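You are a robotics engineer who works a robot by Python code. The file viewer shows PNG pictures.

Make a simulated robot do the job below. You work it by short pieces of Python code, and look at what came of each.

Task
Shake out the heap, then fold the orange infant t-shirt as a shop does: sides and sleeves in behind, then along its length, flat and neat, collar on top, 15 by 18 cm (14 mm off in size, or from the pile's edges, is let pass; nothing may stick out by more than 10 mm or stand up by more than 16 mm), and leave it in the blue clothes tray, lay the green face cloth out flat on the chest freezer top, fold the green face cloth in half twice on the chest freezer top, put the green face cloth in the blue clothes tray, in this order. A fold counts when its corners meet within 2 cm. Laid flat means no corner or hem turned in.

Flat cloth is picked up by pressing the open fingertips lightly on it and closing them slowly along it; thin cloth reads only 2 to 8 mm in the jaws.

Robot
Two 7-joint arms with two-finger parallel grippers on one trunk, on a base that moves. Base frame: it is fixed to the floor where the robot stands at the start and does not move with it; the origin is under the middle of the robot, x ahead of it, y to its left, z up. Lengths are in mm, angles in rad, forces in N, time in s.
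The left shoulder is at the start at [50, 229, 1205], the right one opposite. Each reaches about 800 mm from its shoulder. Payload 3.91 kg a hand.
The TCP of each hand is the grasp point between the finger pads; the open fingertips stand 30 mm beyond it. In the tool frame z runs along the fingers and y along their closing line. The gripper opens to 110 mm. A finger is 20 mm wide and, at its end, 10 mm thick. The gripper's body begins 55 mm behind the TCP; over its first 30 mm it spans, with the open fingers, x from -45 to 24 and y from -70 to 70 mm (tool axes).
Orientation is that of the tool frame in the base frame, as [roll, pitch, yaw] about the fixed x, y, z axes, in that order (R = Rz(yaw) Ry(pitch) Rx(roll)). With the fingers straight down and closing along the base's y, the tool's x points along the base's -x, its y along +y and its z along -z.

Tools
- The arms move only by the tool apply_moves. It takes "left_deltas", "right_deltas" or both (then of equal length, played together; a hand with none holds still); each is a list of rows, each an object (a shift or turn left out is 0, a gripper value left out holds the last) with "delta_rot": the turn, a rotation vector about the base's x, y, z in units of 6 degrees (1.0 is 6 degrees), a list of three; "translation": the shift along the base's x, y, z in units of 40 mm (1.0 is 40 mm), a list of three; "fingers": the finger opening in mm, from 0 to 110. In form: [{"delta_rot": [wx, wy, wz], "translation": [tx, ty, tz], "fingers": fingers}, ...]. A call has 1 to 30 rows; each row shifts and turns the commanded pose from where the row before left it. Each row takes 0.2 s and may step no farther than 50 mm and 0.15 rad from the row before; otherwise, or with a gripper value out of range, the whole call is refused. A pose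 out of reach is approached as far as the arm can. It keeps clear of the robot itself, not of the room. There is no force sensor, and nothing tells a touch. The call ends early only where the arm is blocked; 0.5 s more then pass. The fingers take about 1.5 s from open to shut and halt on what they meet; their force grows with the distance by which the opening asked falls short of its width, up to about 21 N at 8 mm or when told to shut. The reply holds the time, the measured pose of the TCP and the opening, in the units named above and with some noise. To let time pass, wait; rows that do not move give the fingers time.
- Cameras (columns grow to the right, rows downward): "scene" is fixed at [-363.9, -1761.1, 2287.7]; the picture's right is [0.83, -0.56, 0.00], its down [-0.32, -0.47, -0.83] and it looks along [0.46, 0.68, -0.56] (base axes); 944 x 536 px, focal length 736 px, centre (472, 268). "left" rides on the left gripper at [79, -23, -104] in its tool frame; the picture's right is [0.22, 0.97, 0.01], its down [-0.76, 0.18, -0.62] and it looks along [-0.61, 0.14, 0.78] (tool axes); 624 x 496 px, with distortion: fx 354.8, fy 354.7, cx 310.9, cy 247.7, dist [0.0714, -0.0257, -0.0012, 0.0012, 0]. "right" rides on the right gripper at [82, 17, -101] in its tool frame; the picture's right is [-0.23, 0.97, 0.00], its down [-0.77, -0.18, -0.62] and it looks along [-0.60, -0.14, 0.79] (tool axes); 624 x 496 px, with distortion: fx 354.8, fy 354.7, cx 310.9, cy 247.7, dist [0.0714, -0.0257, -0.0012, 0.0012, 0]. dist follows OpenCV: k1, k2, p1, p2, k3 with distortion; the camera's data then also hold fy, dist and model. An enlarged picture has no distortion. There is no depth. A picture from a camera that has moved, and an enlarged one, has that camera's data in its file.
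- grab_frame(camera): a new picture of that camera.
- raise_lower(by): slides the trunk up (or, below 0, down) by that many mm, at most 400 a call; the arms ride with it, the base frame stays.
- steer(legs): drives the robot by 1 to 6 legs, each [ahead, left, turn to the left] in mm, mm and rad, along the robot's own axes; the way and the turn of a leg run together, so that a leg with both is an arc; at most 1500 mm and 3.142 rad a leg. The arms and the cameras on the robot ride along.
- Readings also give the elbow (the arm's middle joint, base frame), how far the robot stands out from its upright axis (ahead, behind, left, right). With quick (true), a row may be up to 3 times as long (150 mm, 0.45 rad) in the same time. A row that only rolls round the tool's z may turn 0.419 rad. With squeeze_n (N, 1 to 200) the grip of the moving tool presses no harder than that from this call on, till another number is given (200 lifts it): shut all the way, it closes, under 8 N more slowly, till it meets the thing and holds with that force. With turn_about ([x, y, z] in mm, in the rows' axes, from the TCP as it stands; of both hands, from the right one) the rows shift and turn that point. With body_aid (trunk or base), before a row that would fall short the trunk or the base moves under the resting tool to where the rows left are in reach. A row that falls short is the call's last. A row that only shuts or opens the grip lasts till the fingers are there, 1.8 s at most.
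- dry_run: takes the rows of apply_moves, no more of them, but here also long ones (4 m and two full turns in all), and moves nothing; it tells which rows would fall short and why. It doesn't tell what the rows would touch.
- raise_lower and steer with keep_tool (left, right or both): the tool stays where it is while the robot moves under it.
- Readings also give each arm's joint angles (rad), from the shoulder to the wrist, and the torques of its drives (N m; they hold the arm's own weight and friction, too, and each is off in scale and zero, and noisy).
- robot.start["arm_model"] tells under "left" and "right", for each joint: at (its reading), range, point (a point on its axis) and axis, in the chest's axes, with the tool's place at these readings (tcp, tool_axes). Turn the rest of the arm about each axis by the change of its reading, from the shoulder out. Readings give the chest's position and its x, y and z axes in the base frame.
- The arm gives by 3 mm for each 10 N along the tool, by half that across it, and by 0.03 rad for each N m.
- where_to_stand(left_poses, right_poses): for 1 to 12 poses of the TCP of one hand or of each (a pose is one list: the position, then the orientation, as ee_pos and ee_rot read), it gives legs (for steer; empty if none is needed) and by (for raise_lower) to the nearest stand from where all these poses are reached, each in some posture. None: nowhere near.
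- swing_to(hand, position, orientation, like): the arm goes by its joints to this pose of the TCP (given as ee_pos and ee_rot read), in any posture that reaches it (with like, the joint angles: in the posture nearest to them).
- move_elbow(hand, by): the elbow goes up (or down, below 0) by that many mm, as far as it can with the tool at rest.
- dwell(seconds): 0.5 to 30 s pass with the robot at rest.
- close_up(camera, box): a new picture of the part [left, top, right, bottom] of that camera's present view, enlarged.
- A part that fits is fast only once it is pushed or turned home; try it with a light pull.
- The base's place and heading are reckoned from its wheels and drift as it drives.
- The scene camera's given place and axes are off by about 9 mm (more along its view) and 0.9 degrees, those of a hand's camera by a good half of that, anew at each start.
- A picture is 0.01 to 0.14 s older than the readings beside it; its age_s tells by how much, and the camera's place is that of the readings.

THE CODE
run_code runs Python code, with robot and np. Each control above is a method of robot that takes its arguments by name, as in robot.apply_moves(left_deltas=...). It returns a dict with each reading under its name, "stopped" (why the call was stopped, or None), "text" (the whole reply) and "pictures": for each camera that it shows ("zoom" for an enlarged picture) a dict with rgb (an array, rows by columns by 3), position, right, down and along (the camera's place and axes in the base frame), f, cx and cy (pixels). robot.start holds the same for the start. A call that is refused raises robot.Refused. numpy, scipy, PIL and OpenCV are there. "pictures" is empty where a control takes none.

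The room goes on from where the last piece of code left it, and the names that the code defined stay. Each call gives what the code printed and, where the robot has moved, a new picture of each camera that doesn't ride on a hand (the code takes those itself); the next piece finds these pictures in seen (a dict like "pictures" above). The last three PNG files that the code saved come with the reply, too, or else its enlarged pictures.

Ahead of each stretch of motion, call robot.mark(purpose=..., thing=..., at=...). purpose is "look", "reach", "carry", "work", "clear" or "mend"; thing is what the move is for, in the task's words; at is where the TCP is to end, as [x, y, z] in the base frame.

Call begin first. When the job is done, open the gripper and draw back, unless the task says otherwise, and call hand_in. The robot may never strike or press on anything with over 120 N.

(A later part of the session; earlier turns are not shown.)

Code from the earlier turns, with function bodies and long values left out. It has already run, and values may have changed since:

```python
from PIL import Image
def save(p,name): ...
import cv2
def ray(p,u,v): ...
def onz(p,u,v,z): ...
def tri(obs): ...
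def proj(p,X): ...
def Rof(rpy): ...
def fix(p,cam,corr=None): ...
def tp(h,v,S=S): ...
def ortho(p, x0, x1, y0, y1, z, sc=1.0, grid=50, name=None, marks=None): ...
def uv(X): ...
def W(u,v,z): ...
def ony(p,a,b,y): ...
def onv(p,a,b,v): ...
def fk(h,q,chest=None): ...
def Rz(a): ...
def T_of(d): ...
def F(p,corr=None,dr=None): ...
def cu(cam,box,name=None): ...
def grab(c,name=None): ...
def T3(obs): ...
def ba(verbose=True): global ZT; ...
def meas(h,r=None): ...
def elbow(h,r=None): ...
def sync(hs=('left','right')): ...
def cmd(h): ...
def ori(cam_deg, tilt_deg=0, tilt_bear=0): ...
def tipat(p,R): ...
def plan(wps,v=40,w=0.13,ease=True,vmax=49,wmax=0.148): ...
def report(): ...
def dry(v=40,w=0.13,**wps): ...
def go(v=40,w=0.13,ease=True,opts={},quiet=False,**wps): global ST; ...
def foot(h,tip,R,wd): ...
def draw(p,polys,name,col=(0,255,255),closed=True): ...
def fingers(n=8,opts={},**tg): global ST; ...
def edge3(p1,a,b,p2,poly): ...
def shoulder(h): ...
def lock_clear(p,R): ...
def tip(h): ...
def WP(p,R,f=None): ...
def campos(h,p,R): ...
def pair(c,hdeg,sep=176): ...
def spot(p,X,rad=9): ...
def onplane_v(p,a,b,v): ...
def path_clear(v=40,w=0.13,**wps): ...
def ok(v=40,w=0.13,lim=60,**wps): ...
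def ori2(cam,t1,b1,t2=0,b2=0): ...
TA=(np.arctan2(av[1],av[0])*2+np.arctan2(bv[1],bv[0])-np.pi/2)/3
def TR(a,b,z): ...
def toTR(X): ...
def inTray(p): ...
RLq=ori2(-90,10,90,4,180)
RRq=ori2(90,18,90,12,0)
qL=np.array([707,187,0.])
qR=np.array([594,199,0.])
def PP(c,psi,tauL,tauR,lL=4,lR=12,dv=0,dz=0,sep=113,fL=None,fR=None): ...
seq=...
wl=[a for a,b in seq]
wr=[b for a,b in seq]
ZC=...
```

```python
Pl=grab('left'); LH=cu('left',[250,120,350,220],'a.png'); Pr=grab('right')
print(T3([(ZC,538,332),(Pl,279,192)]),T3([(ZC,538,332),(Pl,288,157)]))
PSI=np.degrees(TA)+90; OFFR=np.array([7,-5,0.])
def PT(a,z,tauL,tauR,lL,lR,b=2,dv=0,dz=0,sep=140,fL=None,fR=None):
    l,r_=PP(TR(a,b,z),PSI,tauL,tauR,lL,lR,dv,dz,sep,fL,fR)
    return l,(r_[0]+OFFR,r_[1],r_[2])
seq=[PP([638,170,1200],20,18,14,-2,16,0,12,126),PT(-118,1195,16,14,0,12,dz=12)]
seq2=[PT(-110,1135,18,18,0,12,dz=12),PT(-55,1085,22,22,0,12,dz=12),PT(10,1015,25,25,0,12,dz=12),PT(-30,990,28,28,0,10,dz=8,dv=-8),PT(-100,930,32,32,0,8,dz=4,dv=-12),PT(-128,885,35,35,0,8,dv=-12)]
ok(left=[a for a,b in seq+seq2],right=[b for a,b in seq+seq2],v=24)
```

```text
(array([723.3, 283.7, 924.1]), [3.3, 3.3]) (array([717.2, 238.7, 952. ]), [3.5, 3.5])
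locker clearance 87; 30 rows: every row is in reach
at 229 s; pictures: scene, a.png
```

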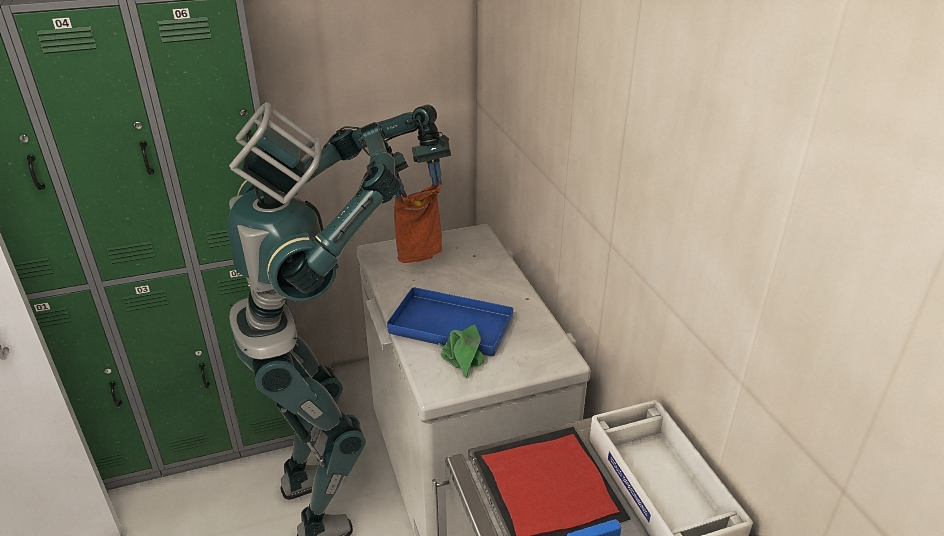

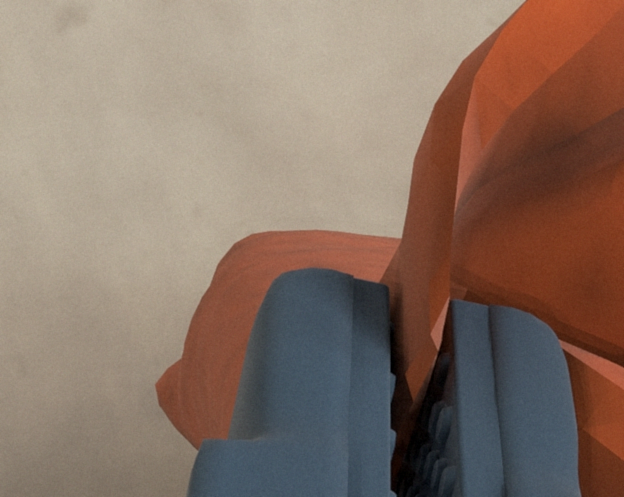

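```python
seq=[PP([642,160,1200],20,18,14,-2,16,0,12,124),PT(-68,1192,18,16,0,12,dz=12)]
wl=[a for a,b in seq]; wr=[b for a,b in seq]
if ok(left=wl,right=wr,v=22,w=0.09):
    go(left=wl,right=wr,v=22,w=0.09)
    robot.dwell(seconds=1.0)
    Pl=grab('left','a.png'); Pr=grab('right','b.png'); ZC=cu('scene',[370,200,510,345],'c.png')
```

```text
locker clearance 95; 14 rows: every row is in reach
left tcp [ 645.1   67.6 1226.4] err [-0.6 -1.  -0.1] rot 0.005 w 3.7 elb [ 469.  361. 1321.] q [1.95, 0.054, -1.422, 1.248, -1.407, 1.56, 0.478] tq [13.44, 3.3, 5.21, -2.44, -0.67, -0.16, 0.14]
right tcp [ 562.9  -52.6 1214.1] err [ 0.  -0.9 -0.1] rot 0.006 w 7.3 elb [ 420. -332. 1321.] q [2.166, 0.899, -1.567, 2.101, -1.353, 1.707, -1.171] tq [8.9, -2.26, 5.61, -2.9, -0.19, 0.21, -0.13]
t 232.5 chest z 1203.7
at 234 s; pictures: scene, a.png, b.png, c.png
```

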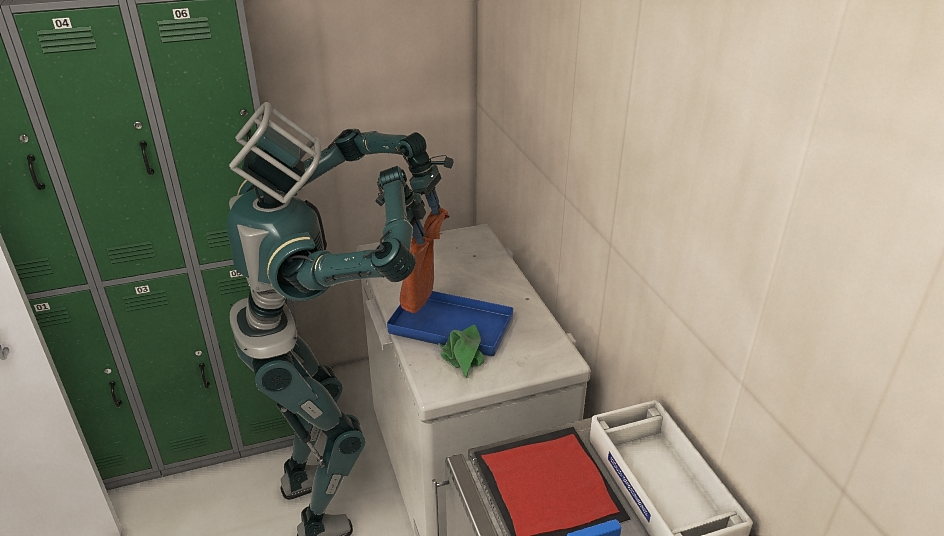

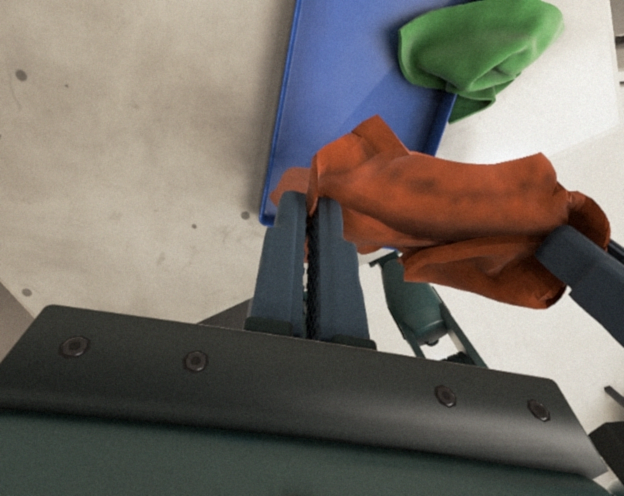

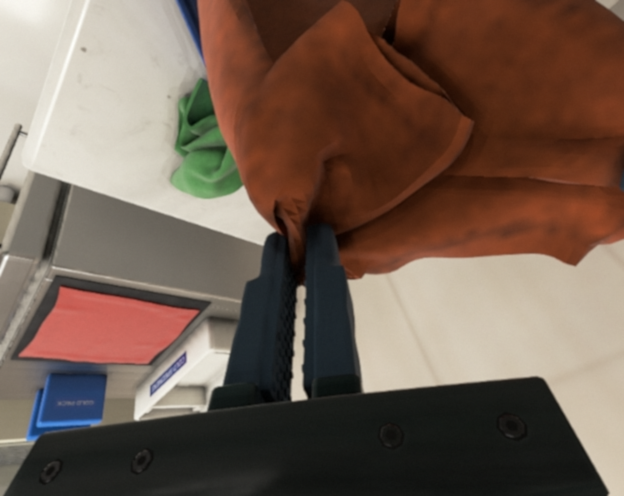

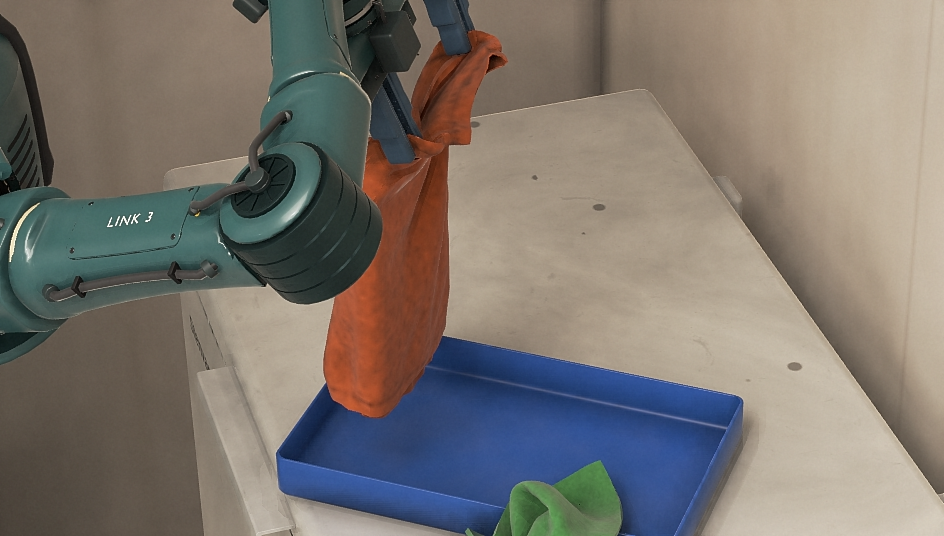

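```python
ZH=cu('scene',[385,270,445,320],'a.png'); LH=cu('left',[255,150,335,230],'b.png'); RH=cu('right',[180,0,420,120],'c.png')
def onb(p,a,b,bb):
    o,d=ray(inTray(p),a,b); return (o+d*(bb-o[1])/d[1]).round()
for nm,(a,b,bb) in dict(n1=(378,417,-75),n2=(332,400,-75),n2b=(332,400,-55),far=(444,330,77),nmid=(385,300,-75)).items(): print(nm,onb(ZC,a,b,bb))
```

```text
n1 [-90. -75. 928.]
n2 [-131.  -75.  936.]
n2b [-141.  -55.  919.]
far [-93.  77. 914.]
nmid [ -79.  -75. 1048.]
at 235 s; pictures: a.png, b.png, c.png
```

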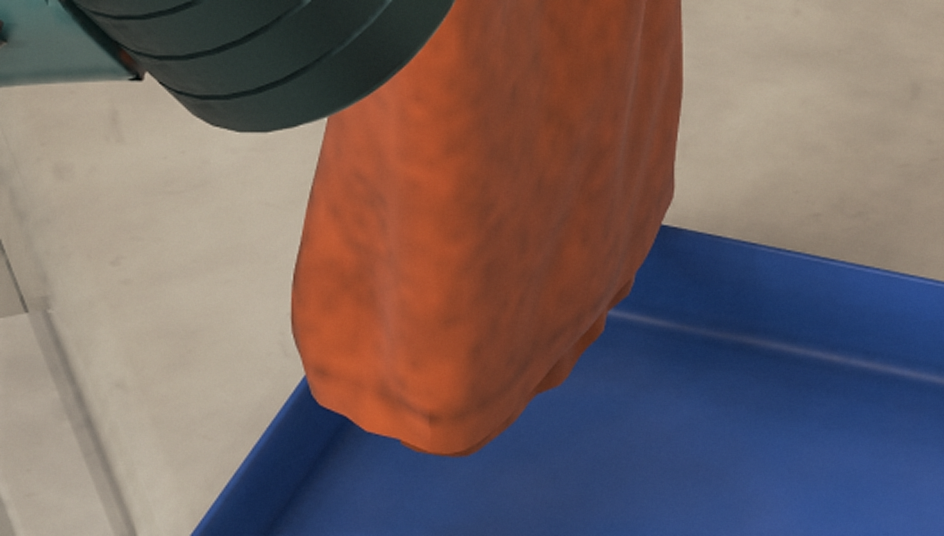

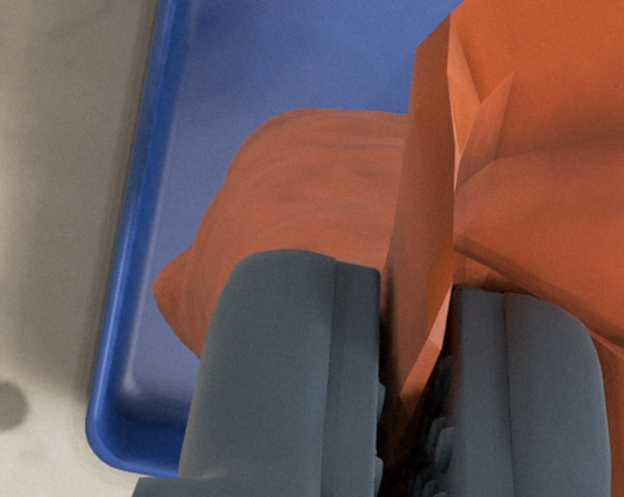

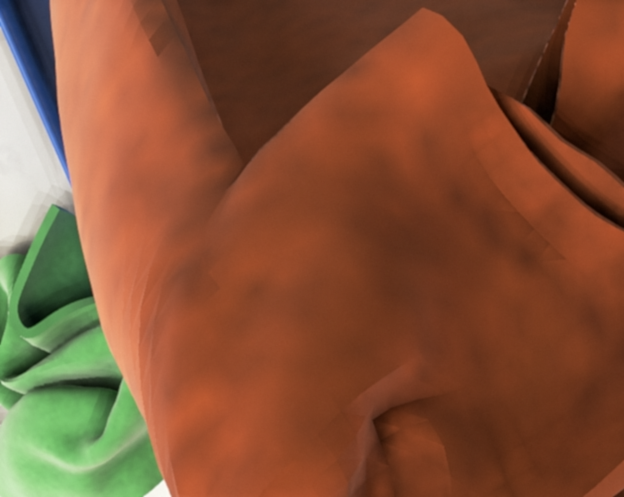

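```python
seq=[PT(-84,1135,18,16,0,12,dz=10),PT(-55,1112,20,19,0,12,dz=10),PT(-5,1070,23,22,0,12,dz=10),PT(42,1018,25,25,0,12,dz=9,dv=4)]
wl=[a for a,b in seq]; wr=[b for a,b in seq]
if ok(left=wl,right=wr,v=18,w=0.09):
    go(left=wl,right=wr,v=18,w=0.09)
    Pl=grab('left','a.png'); Pr=grab('right','b.png'); ZC=cu('scene',[370,240,510,350],'c.png')
```

```text
locker clearance 106; 14 rows: every row is in reach
left tcp [ 7.3060e+02 -1.0000e-01  1.0502e+03] err [-0.2 -1.3  0.5] rot 0.003 w 3.7 elb [ 489.  292. 1219.] q [1.628, -0.178, -1.597, 0.92, -1.656, 1.164, 0.361] tq [15.65, 2.42, 4.97, -1.14, -0.61, -0.37, 0.19]
right tcp [ 644.9 -117.1 1039.7] err [ 0.6 -1.2 -0.4] rot 0.005 w 7.3 elb [ 419. -360. 1242.] q [1.831, 1.044, -1.855, 2.117, -1.97, 1.377, -1.248] tq [9.91, -1.23, 6.23, -0.29, -0.37, 0.25, -0.08]
t 238.0 chest z 1202.7
at 238 s; pictures: scene, a.png, b.png, c.png
```

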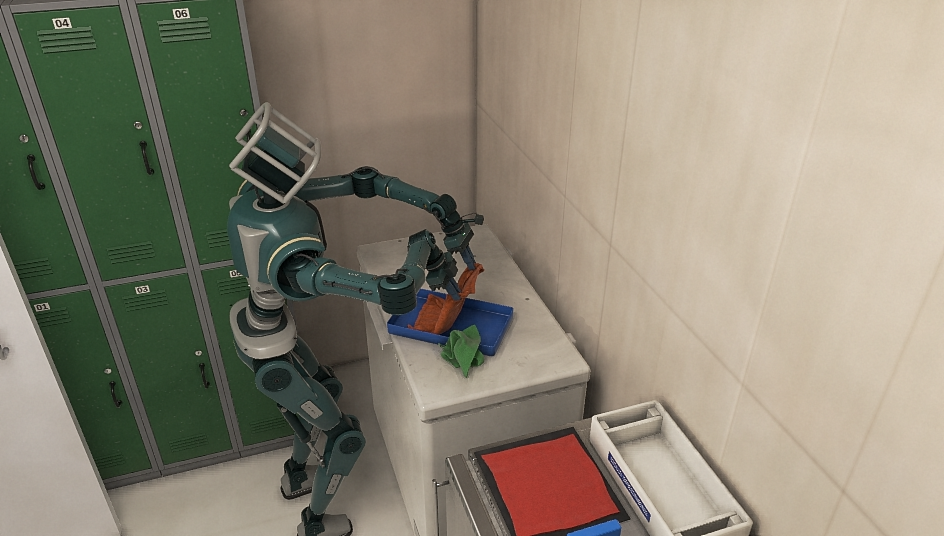

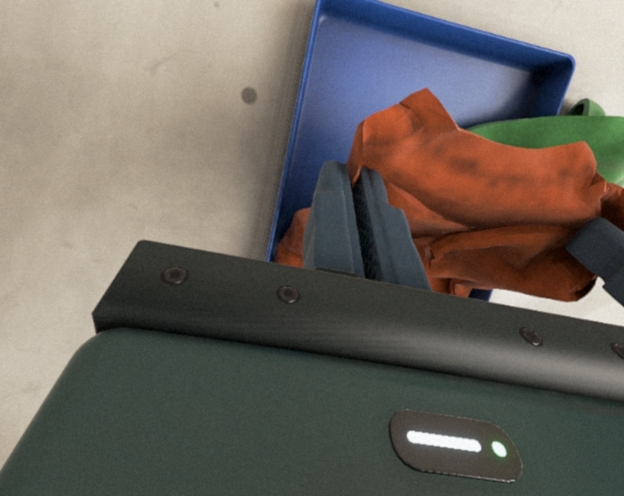

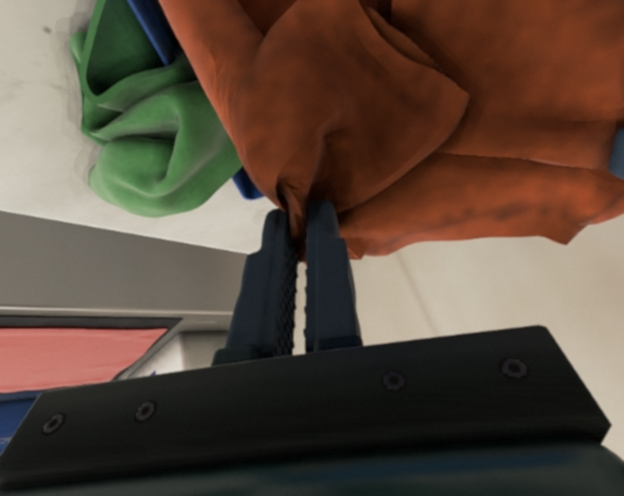

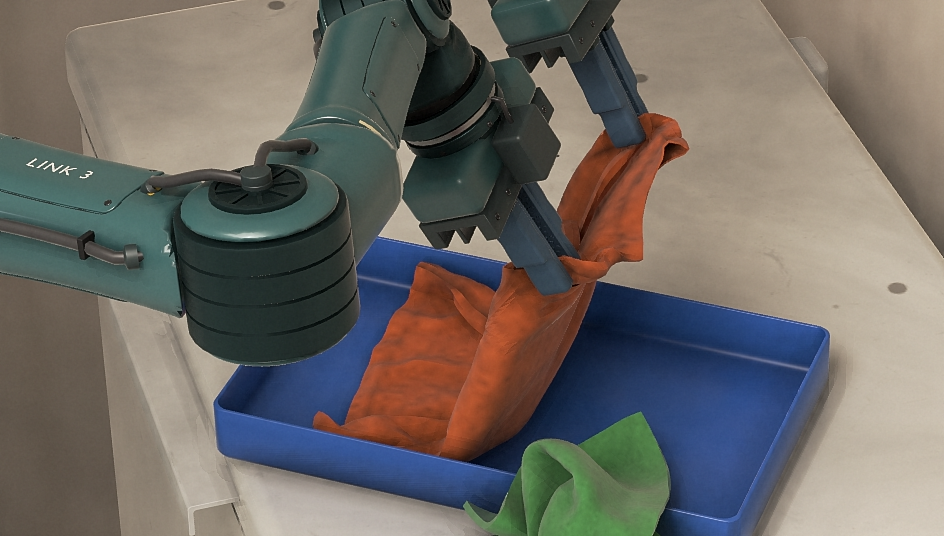

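```python
ZH=cu('scene',[405,285,475,340],'a.png')
ortho(inTray(ZH),-190,110,-130,130,856,3,grid=25,name='o.png');
```

```text
at 238 s; pictures: a.png, o.png
```

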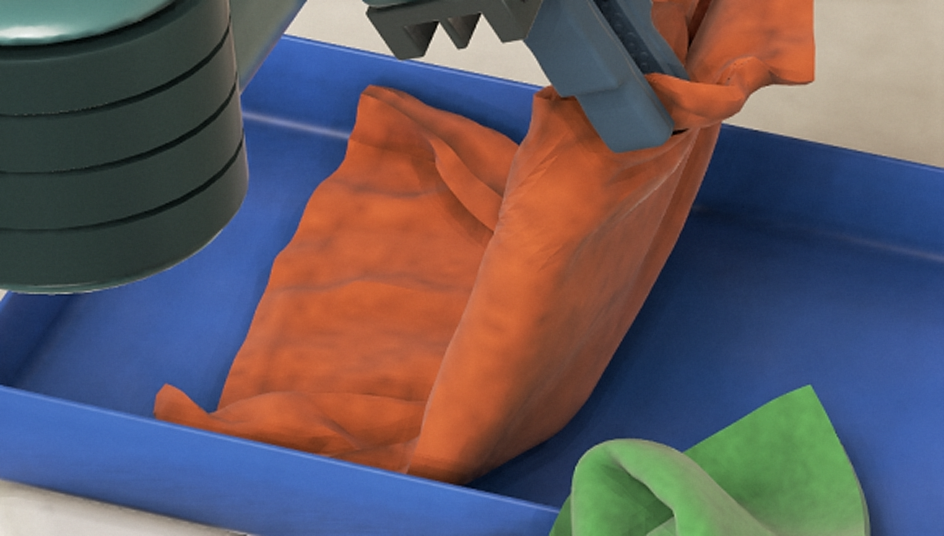

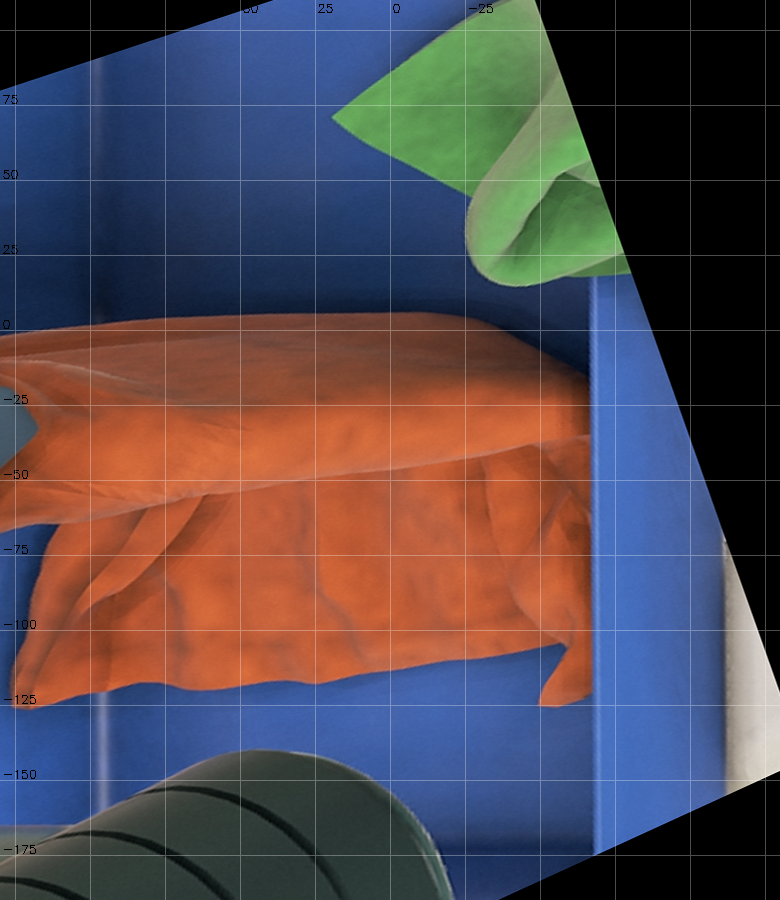

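```python
def PQ(c,psi,tauL,tauR,lL,lR,dv=0,dz=0,sep=138):
    l,r_=PP(c,psi,tauL,tauR,lL,lR,dv,dz,sep); return l,(r_[0]+OFFR,r_[1],r_[2])
seq=[PT(-30,1110,20,18,0,12,dz=10),PT(-75,1188,16,14,0,12,dz=12),PQ([640,200,1195],22,4,-2,-2,14,0,12),PQ([650,385,1180],2,-18,-32,0,12,2,10),PQ([650,392,1125],0,-18,-34,0,12,4,10),
     PQ([650,345,1062],0,-16,-30,0,12,6,9),PQ([650,265,960],0,-14,-22,0,12,10,5),PQ([650,208,885],0,-11,-18,2,12,14,0),PQ([650,196,864],0,-10,-17,2,12,15,-3,132)]
wl=[a for a,b in seq]; wr=[b for a,b in seq]
ok(left=wl,right=wr,v=28,w=0.12)
```

```text
locker clearance 91; 38 rows: every row is in reach
at 238 s; pictures: scene
```

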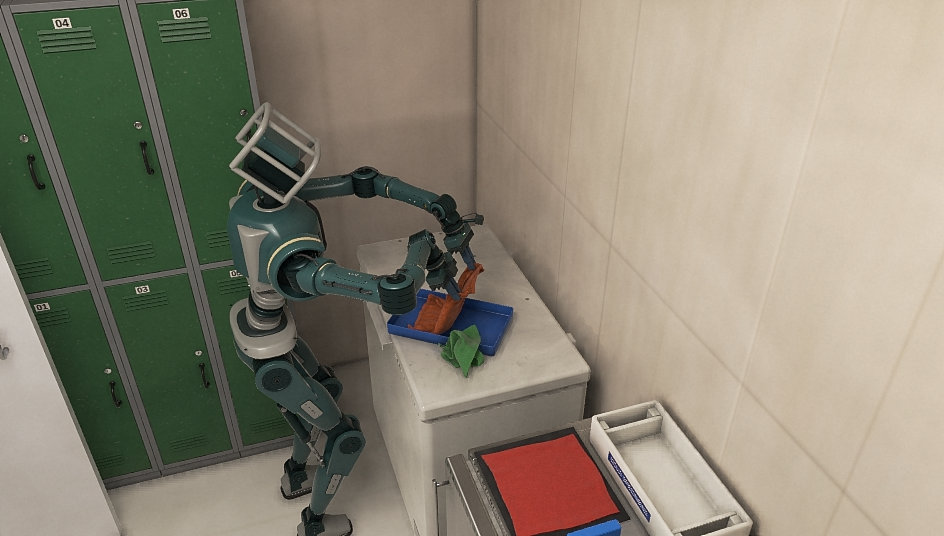

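```python
report()
ps=grab('scene','s_now.png')
pl=grab('left','l_now.png')
pr=grab('right','r_now.png')
for w in wl: print('L',np.round(w['tip'] if isinstance(w,dict) and 'tip' in w else w[0],0))
for w in wr: print('R',np.round(w['tip'] if isinstance(w,dict) and 'tip' in w else w[0],0))
```

```text
left tcp [ 7.3060e+02 -1.0000e-01  1.0502e+03] err [-0.2 -1.3  0.5] rot 0.003 w 3.7 elb [ 489.  292. 1219.] q [1.628, -0.178, -1.597, 0.92, -1.656, 1.164, 0.361] tq [15.65, 2.42, 4.97, -1.14, -0.61, -0.37, 0.19]
right tcp [ 644.9 -117.1 1039.7] err [ 0.6 -1.2 -0.4] rot 0.005 w 7.3 elb [ 419. -360. 1242.] q [1.831, 1.044, -1.855, 2.117, -1.97, 1.377, -1.248] tq [9.91, -1.23, 6.23, -0.29, -0.37, 0.25, -0.08]
t 238.0 chest z 1202.7
L [ 675.   46. 1143.]
L [ 641.   72. 1223.]
L [ 702.  227. 1231.]
L [ 719.  377. 1214.]
L [ 719.  381. 1159.]
L [ 719.  334. 1095.]
L [719. 253. 992.]
L [720. 195. 914.]
L [717. 183. 892.]
R [ 592.  -75. 1133.]
R [ 558.  -48. 1210.]
R [ 577.  165. 1218.]
R [ 583.  363. 1200.]
R [ 582.  372. 1144.]
R [ 582.  328. 1083.]
R [582. 254. 985.]
R [582. 201. 913.]
R [585. 190. 894.]
at 238 s; pictures: s_now.png, l_now.png, r_now.png
```

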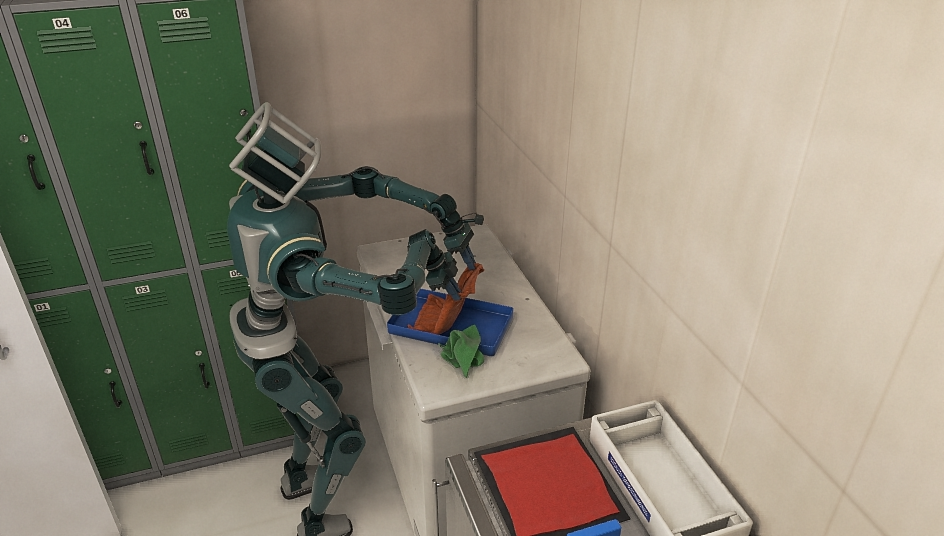

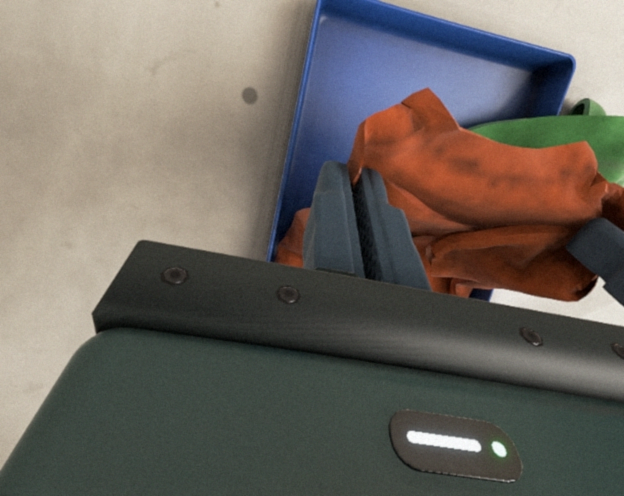

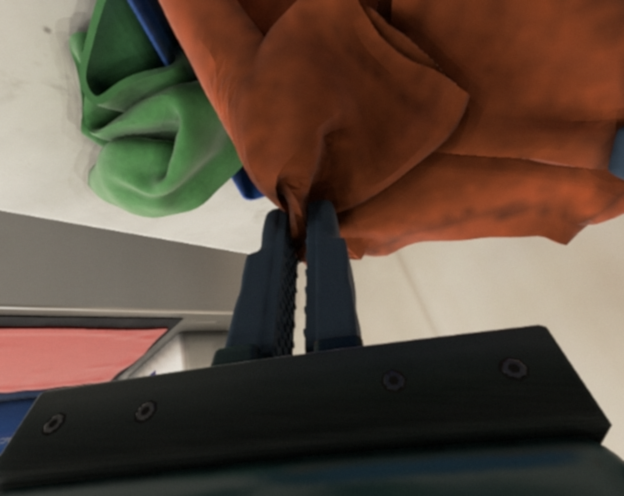

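```python
z=cu('scene',[380,240,540,390],'s_zoom.png')
```

```text
at 238 s; pictures: s_zoom.png
```

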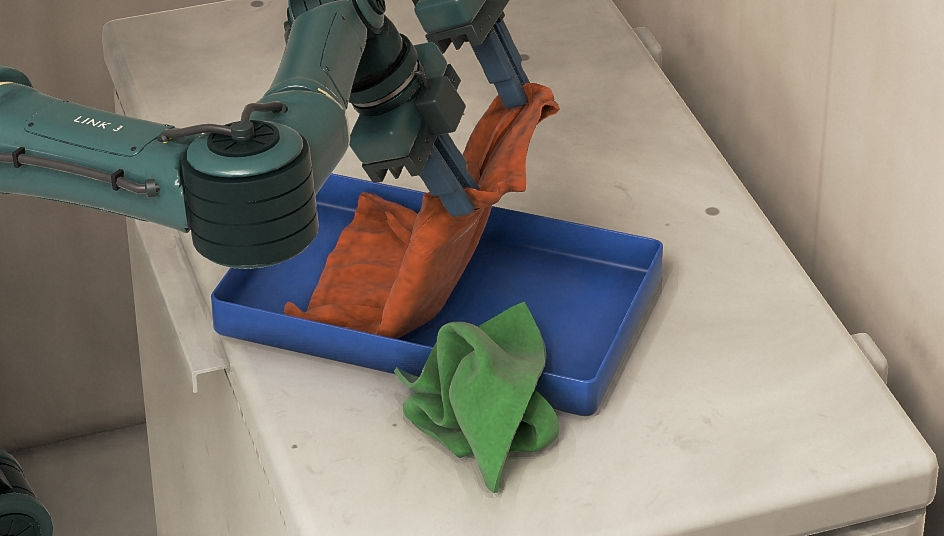

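```python
robot.mark(purpose='mend',thing='orange infant t-shirt',at=W(717,183,892).tolist())
if ok(left=wl[:4],right=wr[:4],v=30,w=0.12):
    go(left=wl[:4],right=wr[:4],v=30,w=0.12)
    Zh=cu('scene',[340,160,540,330],'z.png')
    pl=grab('left','l.png'); pr=grab('right','r.png')
```

```text
locker clearance 97; 22 rows: every row is in reach
left tcp [ 718.4  376.9 1214.1] err [-0.9 -0.3  0.6] rot 0.004 w 3.7 elb [ 439.  415. 1360.] q [2.145, 0.225, -2.161, 0.85, -1.169, 1.772, -1.19] tq [16.1, 0.04, 3.81, -3.52, -0.61, -0.25, 0.08]
right tcp [ 582.9  362.2 1198.9] err [ 0.2 -0.4 -0.9] rot 0.006 w 7.3 elb [ 500.  -33. 1322.] q [1.972, -0.127, -1.564, 1.227, -1.323, 1.084, -0.101] tq [13.03, 3.15, 6.9, -1.51, 0.1, -0.75, -0.11]
t 243.9 chest z 1202.7
at 245 s; pictures: scene, z.png, l.png, r.png
```

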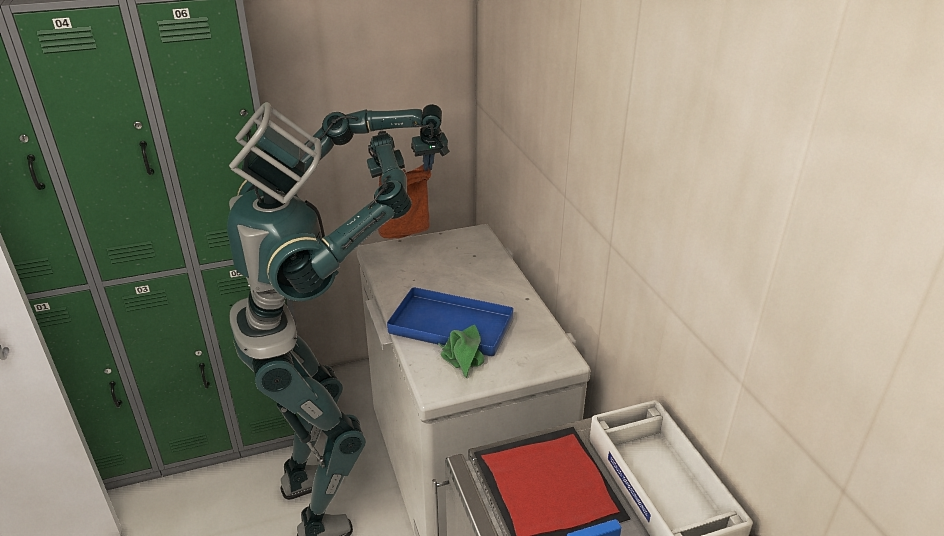

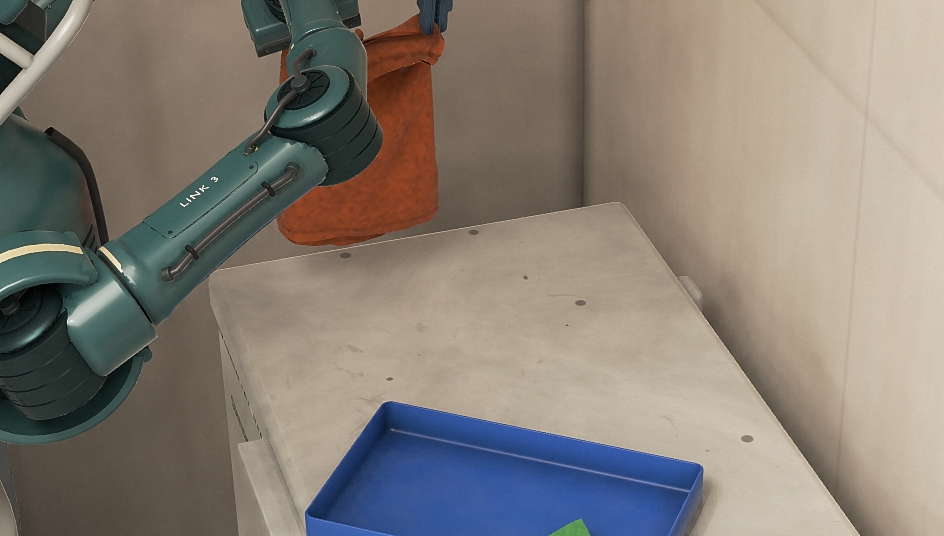

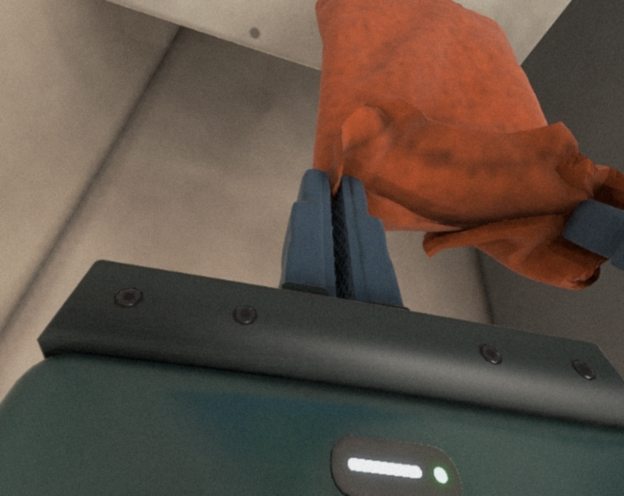

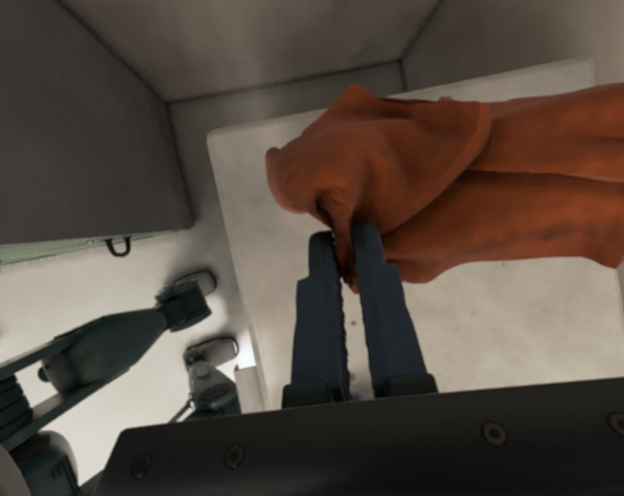

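```python
def onu(p,px,py,u):
    o,d=ray(F(p),px,py); return o+d*(u-o[0])/d[0]
for u_ in (720,735,750): print('far',onu(Zh,433,217,u_).round())
for u_ in (550,565,580): print('near',onu(Zh,292,241,u_).round())
print(T3([(Zh,433,217),(pl,330,-5)]))
print(T3([(Zh,292,241),(pl,500,25)]))
print(tip('left'),tip('right'))
```

```text
far [720. 427. 932.]
far [735. 483. 897.]
far [750. 539. 863.]
near [550. 401. 948.]
near [565. 478. 900.]
near [580. 556. 853.]
(array([721.2, 418. , 935.5]), [3.5, 3.5])
(array([560.7, 407.1, 934.5]), [11.7, 11.7])
[ 718.99286656  386.40867445 1185.        ] [ 588.00713344  378.59132555 1175.        ]
at 245 s; pictures: none, as the robot has not moved
```

```python
def sh(wp,d): return (np.array(wp[0])+np.array(d,float),)+tuple(wp[1:])
ds=[(0,42,-5),(0,46,0),(0,34,0),(0,12,0),(0,0,0)]
wl2=[sh(w_,d) for w_,d in zip(wl[4:],ds)]; wr2=[sh(w_,d) for w_,d in zip(wr[4:],ds)]
for a_,b_ in zip(wl2,wr2): print((a_[0]+30*a_[1][:,2]).round(),a_[1][:,2].round(2),(b_[0]+30*b_[1][:,2]).round(),b_[1][:,2].round(2))
print(ok(left=wl2,right=wr2,v=26,w=0.12))
```

```text
[ 719.  432. 1125.] [-0.    0.31 -0.95] [ 588.  431. 1115.] [ 0.2   0.56 -0.81]
[ 719.  388. 1066.] [-0.    0.28 -0.96] [ 588.  389. 1058.] [ 0.2   0.5  -0.85]
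[719. 294. 962.] [-0.    0.24 -0.97] [588. 299. 958.] [ 0.2   0.37 -0.91]
[719. 213. 885.] [-0.03  0.19 -0.98] [588. 222. 885.] [ 0.2   0.31 -0.93]
[716. 188. 862.] [-0.03  0.17 -0.98] [591. 198. 866.] [ 0.2   0.29 -0.93]
locker clearance 85; 18 rows: every row is in reach
True
at 248 s; pictures: scene
```

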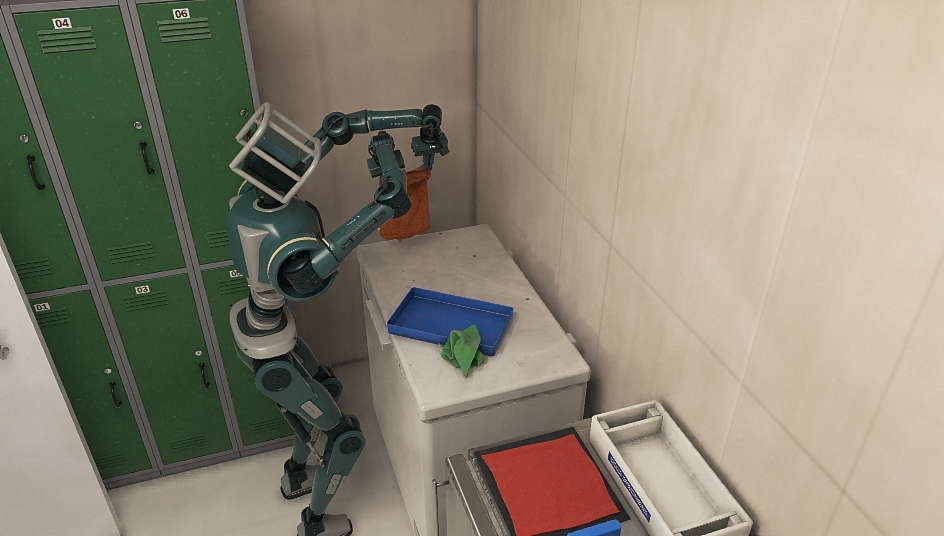

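```python
go(left=wl2[:4],right=wr2[:4],v=26,w=0.12)
Zh=cu('scene',[340,190,540,330],'z.png')
pl=grab('left','l.png'); pr=grab('right','r.png')
```

```text
left tcp [720.  206.6 914.5] err [-0.  -0.6  0.1] rot 0.005 w 3.7 elb [ 493.  330. 1204.] q [1.611, -0.065, -2.161, 0.798, -1.237, 1.335, -0.864] tq [17.59, 0.97, 3.81, -2.74, -0.46, -0.16, 0.15]
right tcp [582.  211.8 912.7] err [ 0.2 -1.  -0.2] rot 0.002 w 7.3 elb [ 534. -105. 1243.] q [1.737, 0.103, -2.124, 1.698, -1.785, 0.742, 0.255] tq [12.3, 0.07, 6.67, -0.44, 0.14, -0.41, -0.12]
t 251.6 chest z 1202.7
at 252 s; pictures: scene, z.png, l.png, r.png
```

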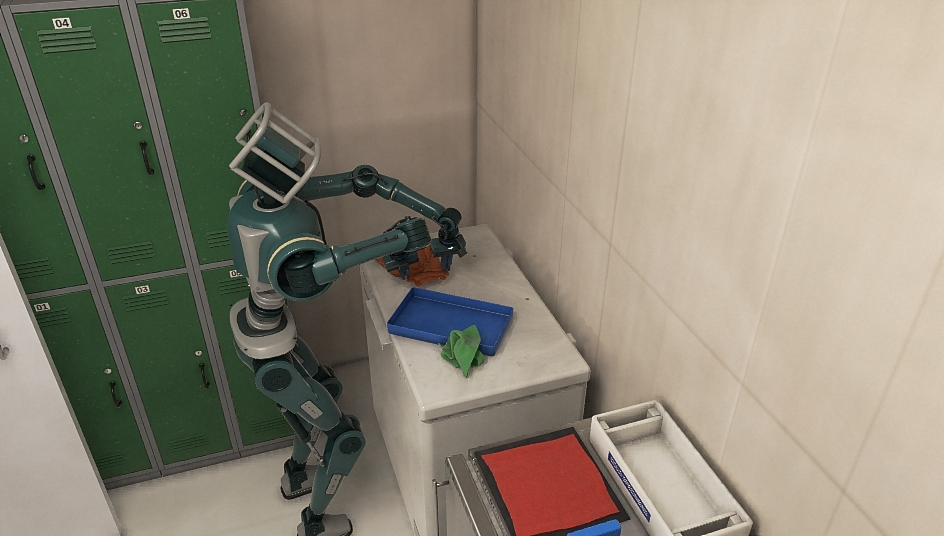

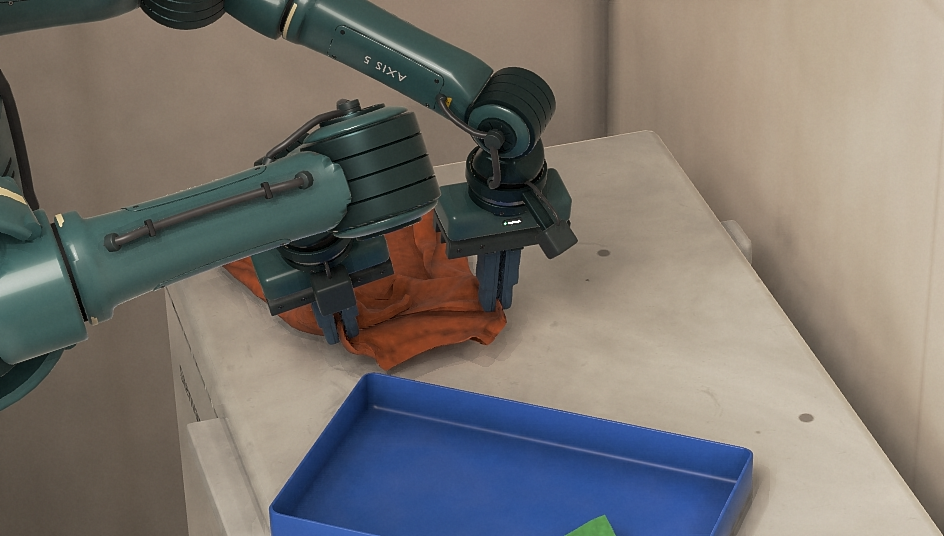

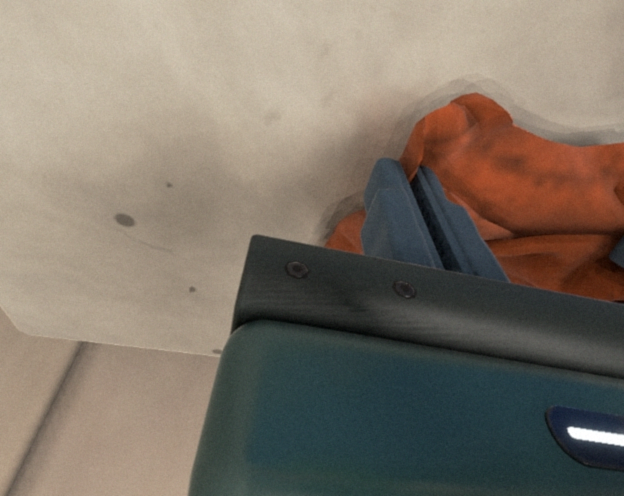

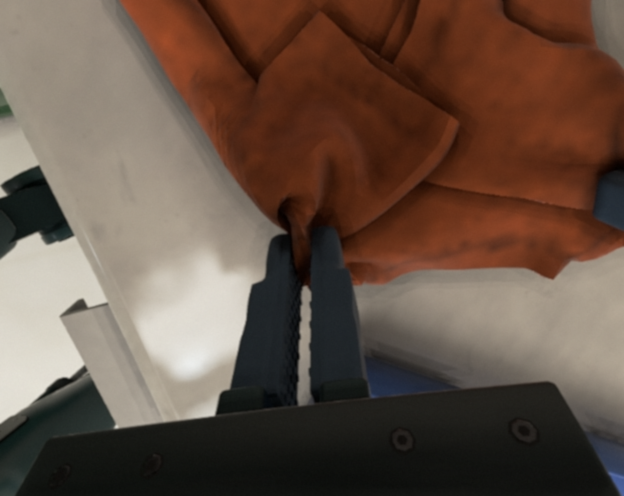

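```python
go(left=wl2[4:],right=wr2[4:],v=14,w=0.1,quiet=True)
Rl_=cmd('left')[1]
fingers(3,left=24)
robot.mark(purpose='mend',thing='far hem flap of the orange t-shirt',at=W(728,325,1050).tolist())
p_=[WP((718,195,915),Rl_,26),WP((725,325,1020),ori(-90,8,180),44)]
if ok(left=p_):
    go(left=p_,v=36)
    Zh=cu('scene',[340,190,540,330],'z.png')
    pl=grab('left','l.png'); pr=grab('right','r.png')
```

```text
left tcp [717.4 183.1 892.5] err [ 0.3 -0.2  0.5] rot 0.004 w 23.8 elb [ 491.  308. 1184.] q [1.545, -0.134, -2.155, 0.703, -1.241, 1.325, -0.876] tq [16.32, 0.01, 3.22, -2.52, -0.17, 0.14, 0.1]
right tcp [585.  189.2 893.5] err [ 0.2 -0.6 -0. ] rot 0.003 w 7.0 elb [ 535. -119. 1234.] q [1.71, 0.148, -2.161, 1.719, -1.831, 0.721, 0.251] tq [12.86, 0.66, 6.12, -0.66, -0.1, -0.34, -0.11]
t 254.1 chest z 1202.7
locker clearance 97; 7 rows: every row is in reach
left tcp [ 729.7  325.4 1050.2] err [0.5 0.4 0.5] rot 0.002 w 43.8 elb [ 474.  424. 1267.] q [1.808, 0.25, -2.028, 0.827, -1.077, 1.574, -1.175] tq [17.3, 0.47, 4.45, -2.4, 0.05, 0.17, 0.06]
right tcp [585.1 189.2 893.5] err [ 0.3 -0.6 -0. ] rot 0.003 w 7.0 elb [ 535. -118. 1235.] q [1.707, 0.148, -2.162, 1.717, -1.834, 0.719, 0.253] tq [12.83, 0.47, 6.09, -0.68, -0.11, -0.33, -0.1]
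t 256.6 chest z 1203.8
at 257 s; pictures: scene, z.png, l.png, r.png
```

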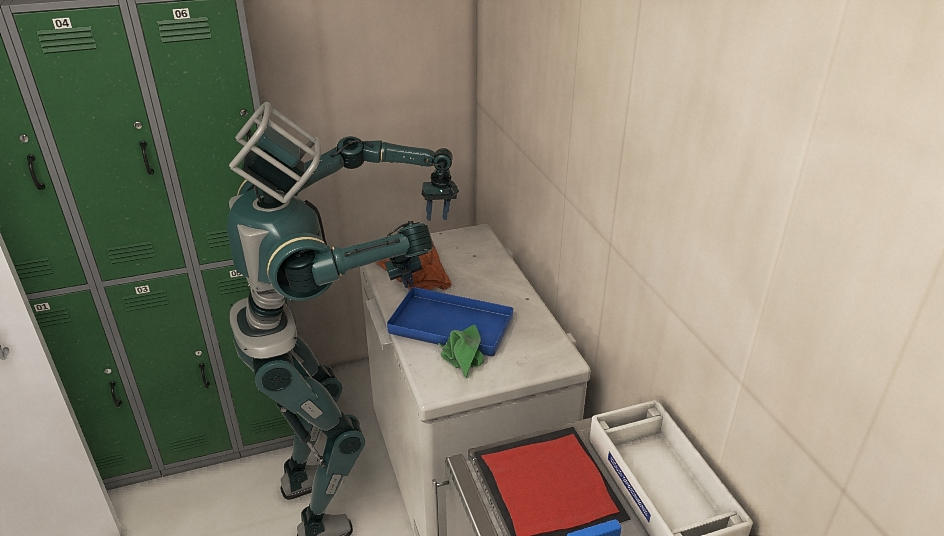

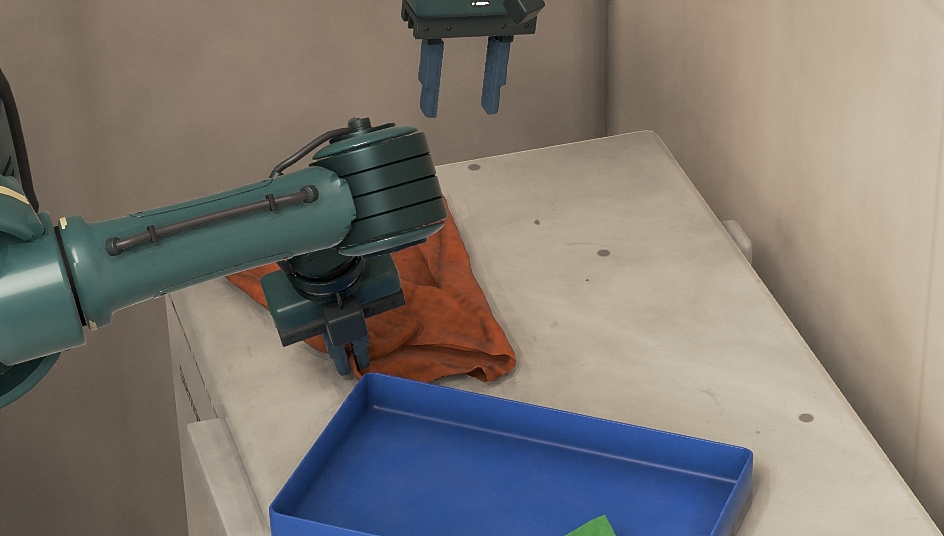

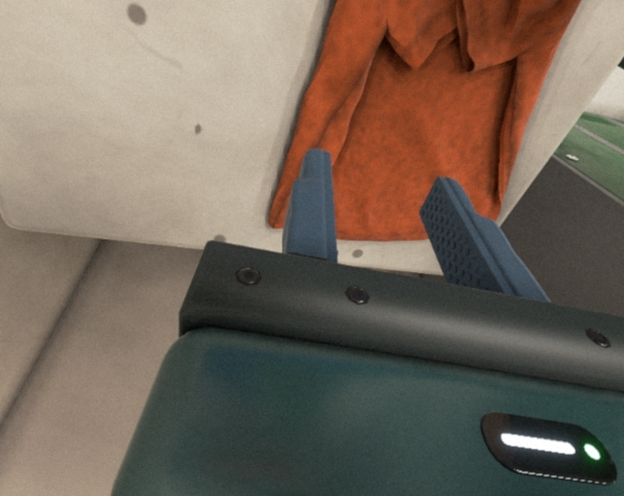

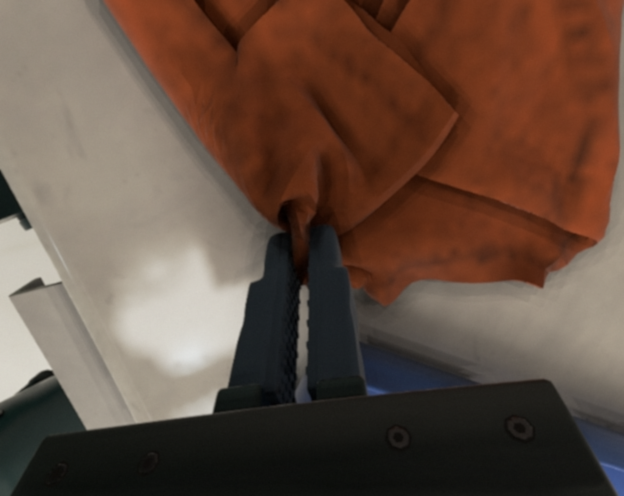

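```python
LF=pl; RF=pr; ZF=Zh
a1=ortho(F(LF),480,800,130,530,853,2.0,grid=50,name='o1.png')
a2=ortho(F(ZF),480,800,130,530,853,2.0,grid=50,name='o2.png')
a3=ortho(F(RF),480,800,130,530,858,2.0,grid=50,name='o3.png')
```

```text
at 257 s; pictures: o1.png, o2.png, o3.png
```

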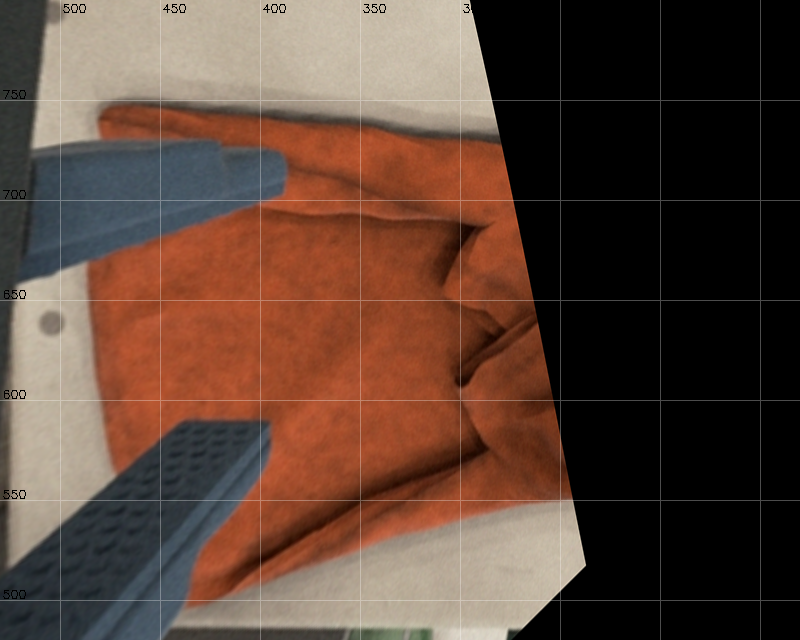

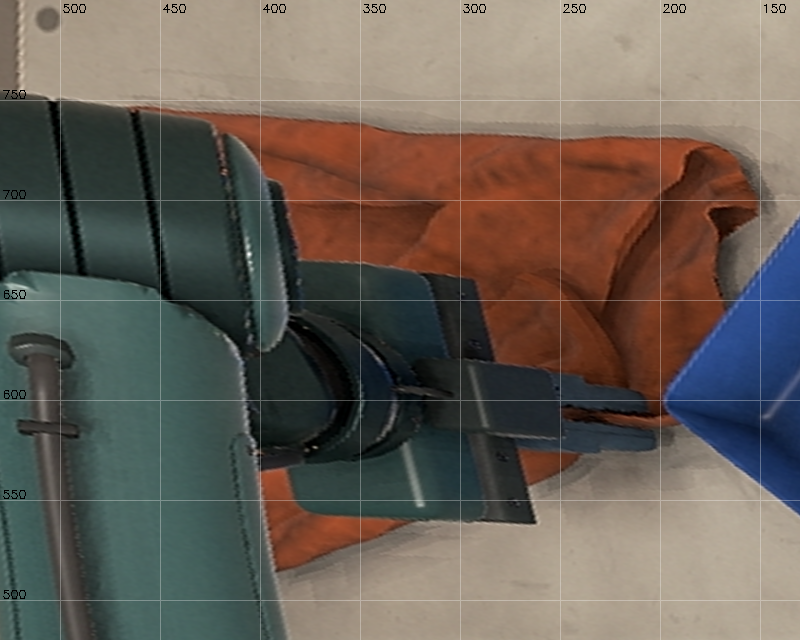

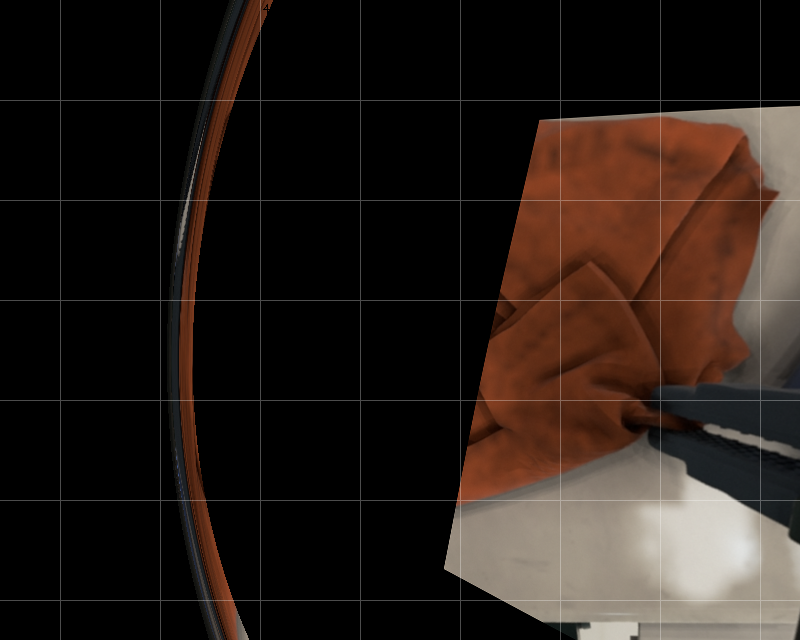

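```python
ims=[]
for nm in ['LW','LH','LA','LB']:
    p=globals()[nm]
    try:
        im=ortho(F(p),440,880,110,540,853,1.1,grid=50); cv2.putText(im,nm,(200,470),0,0.8,(255,255,0),2); ims.append(im)
    except Exception as e: print(nm,e)
Image.fromarray(np.vstack([np.hstack(ims[:2]),np.hstack(ims[2:4])])).save('o1.png')
Lz=cu('left',[250,0,624,280],'lz.png')
```

```text
at 257 s; pictures: o1.png, lz.png
```

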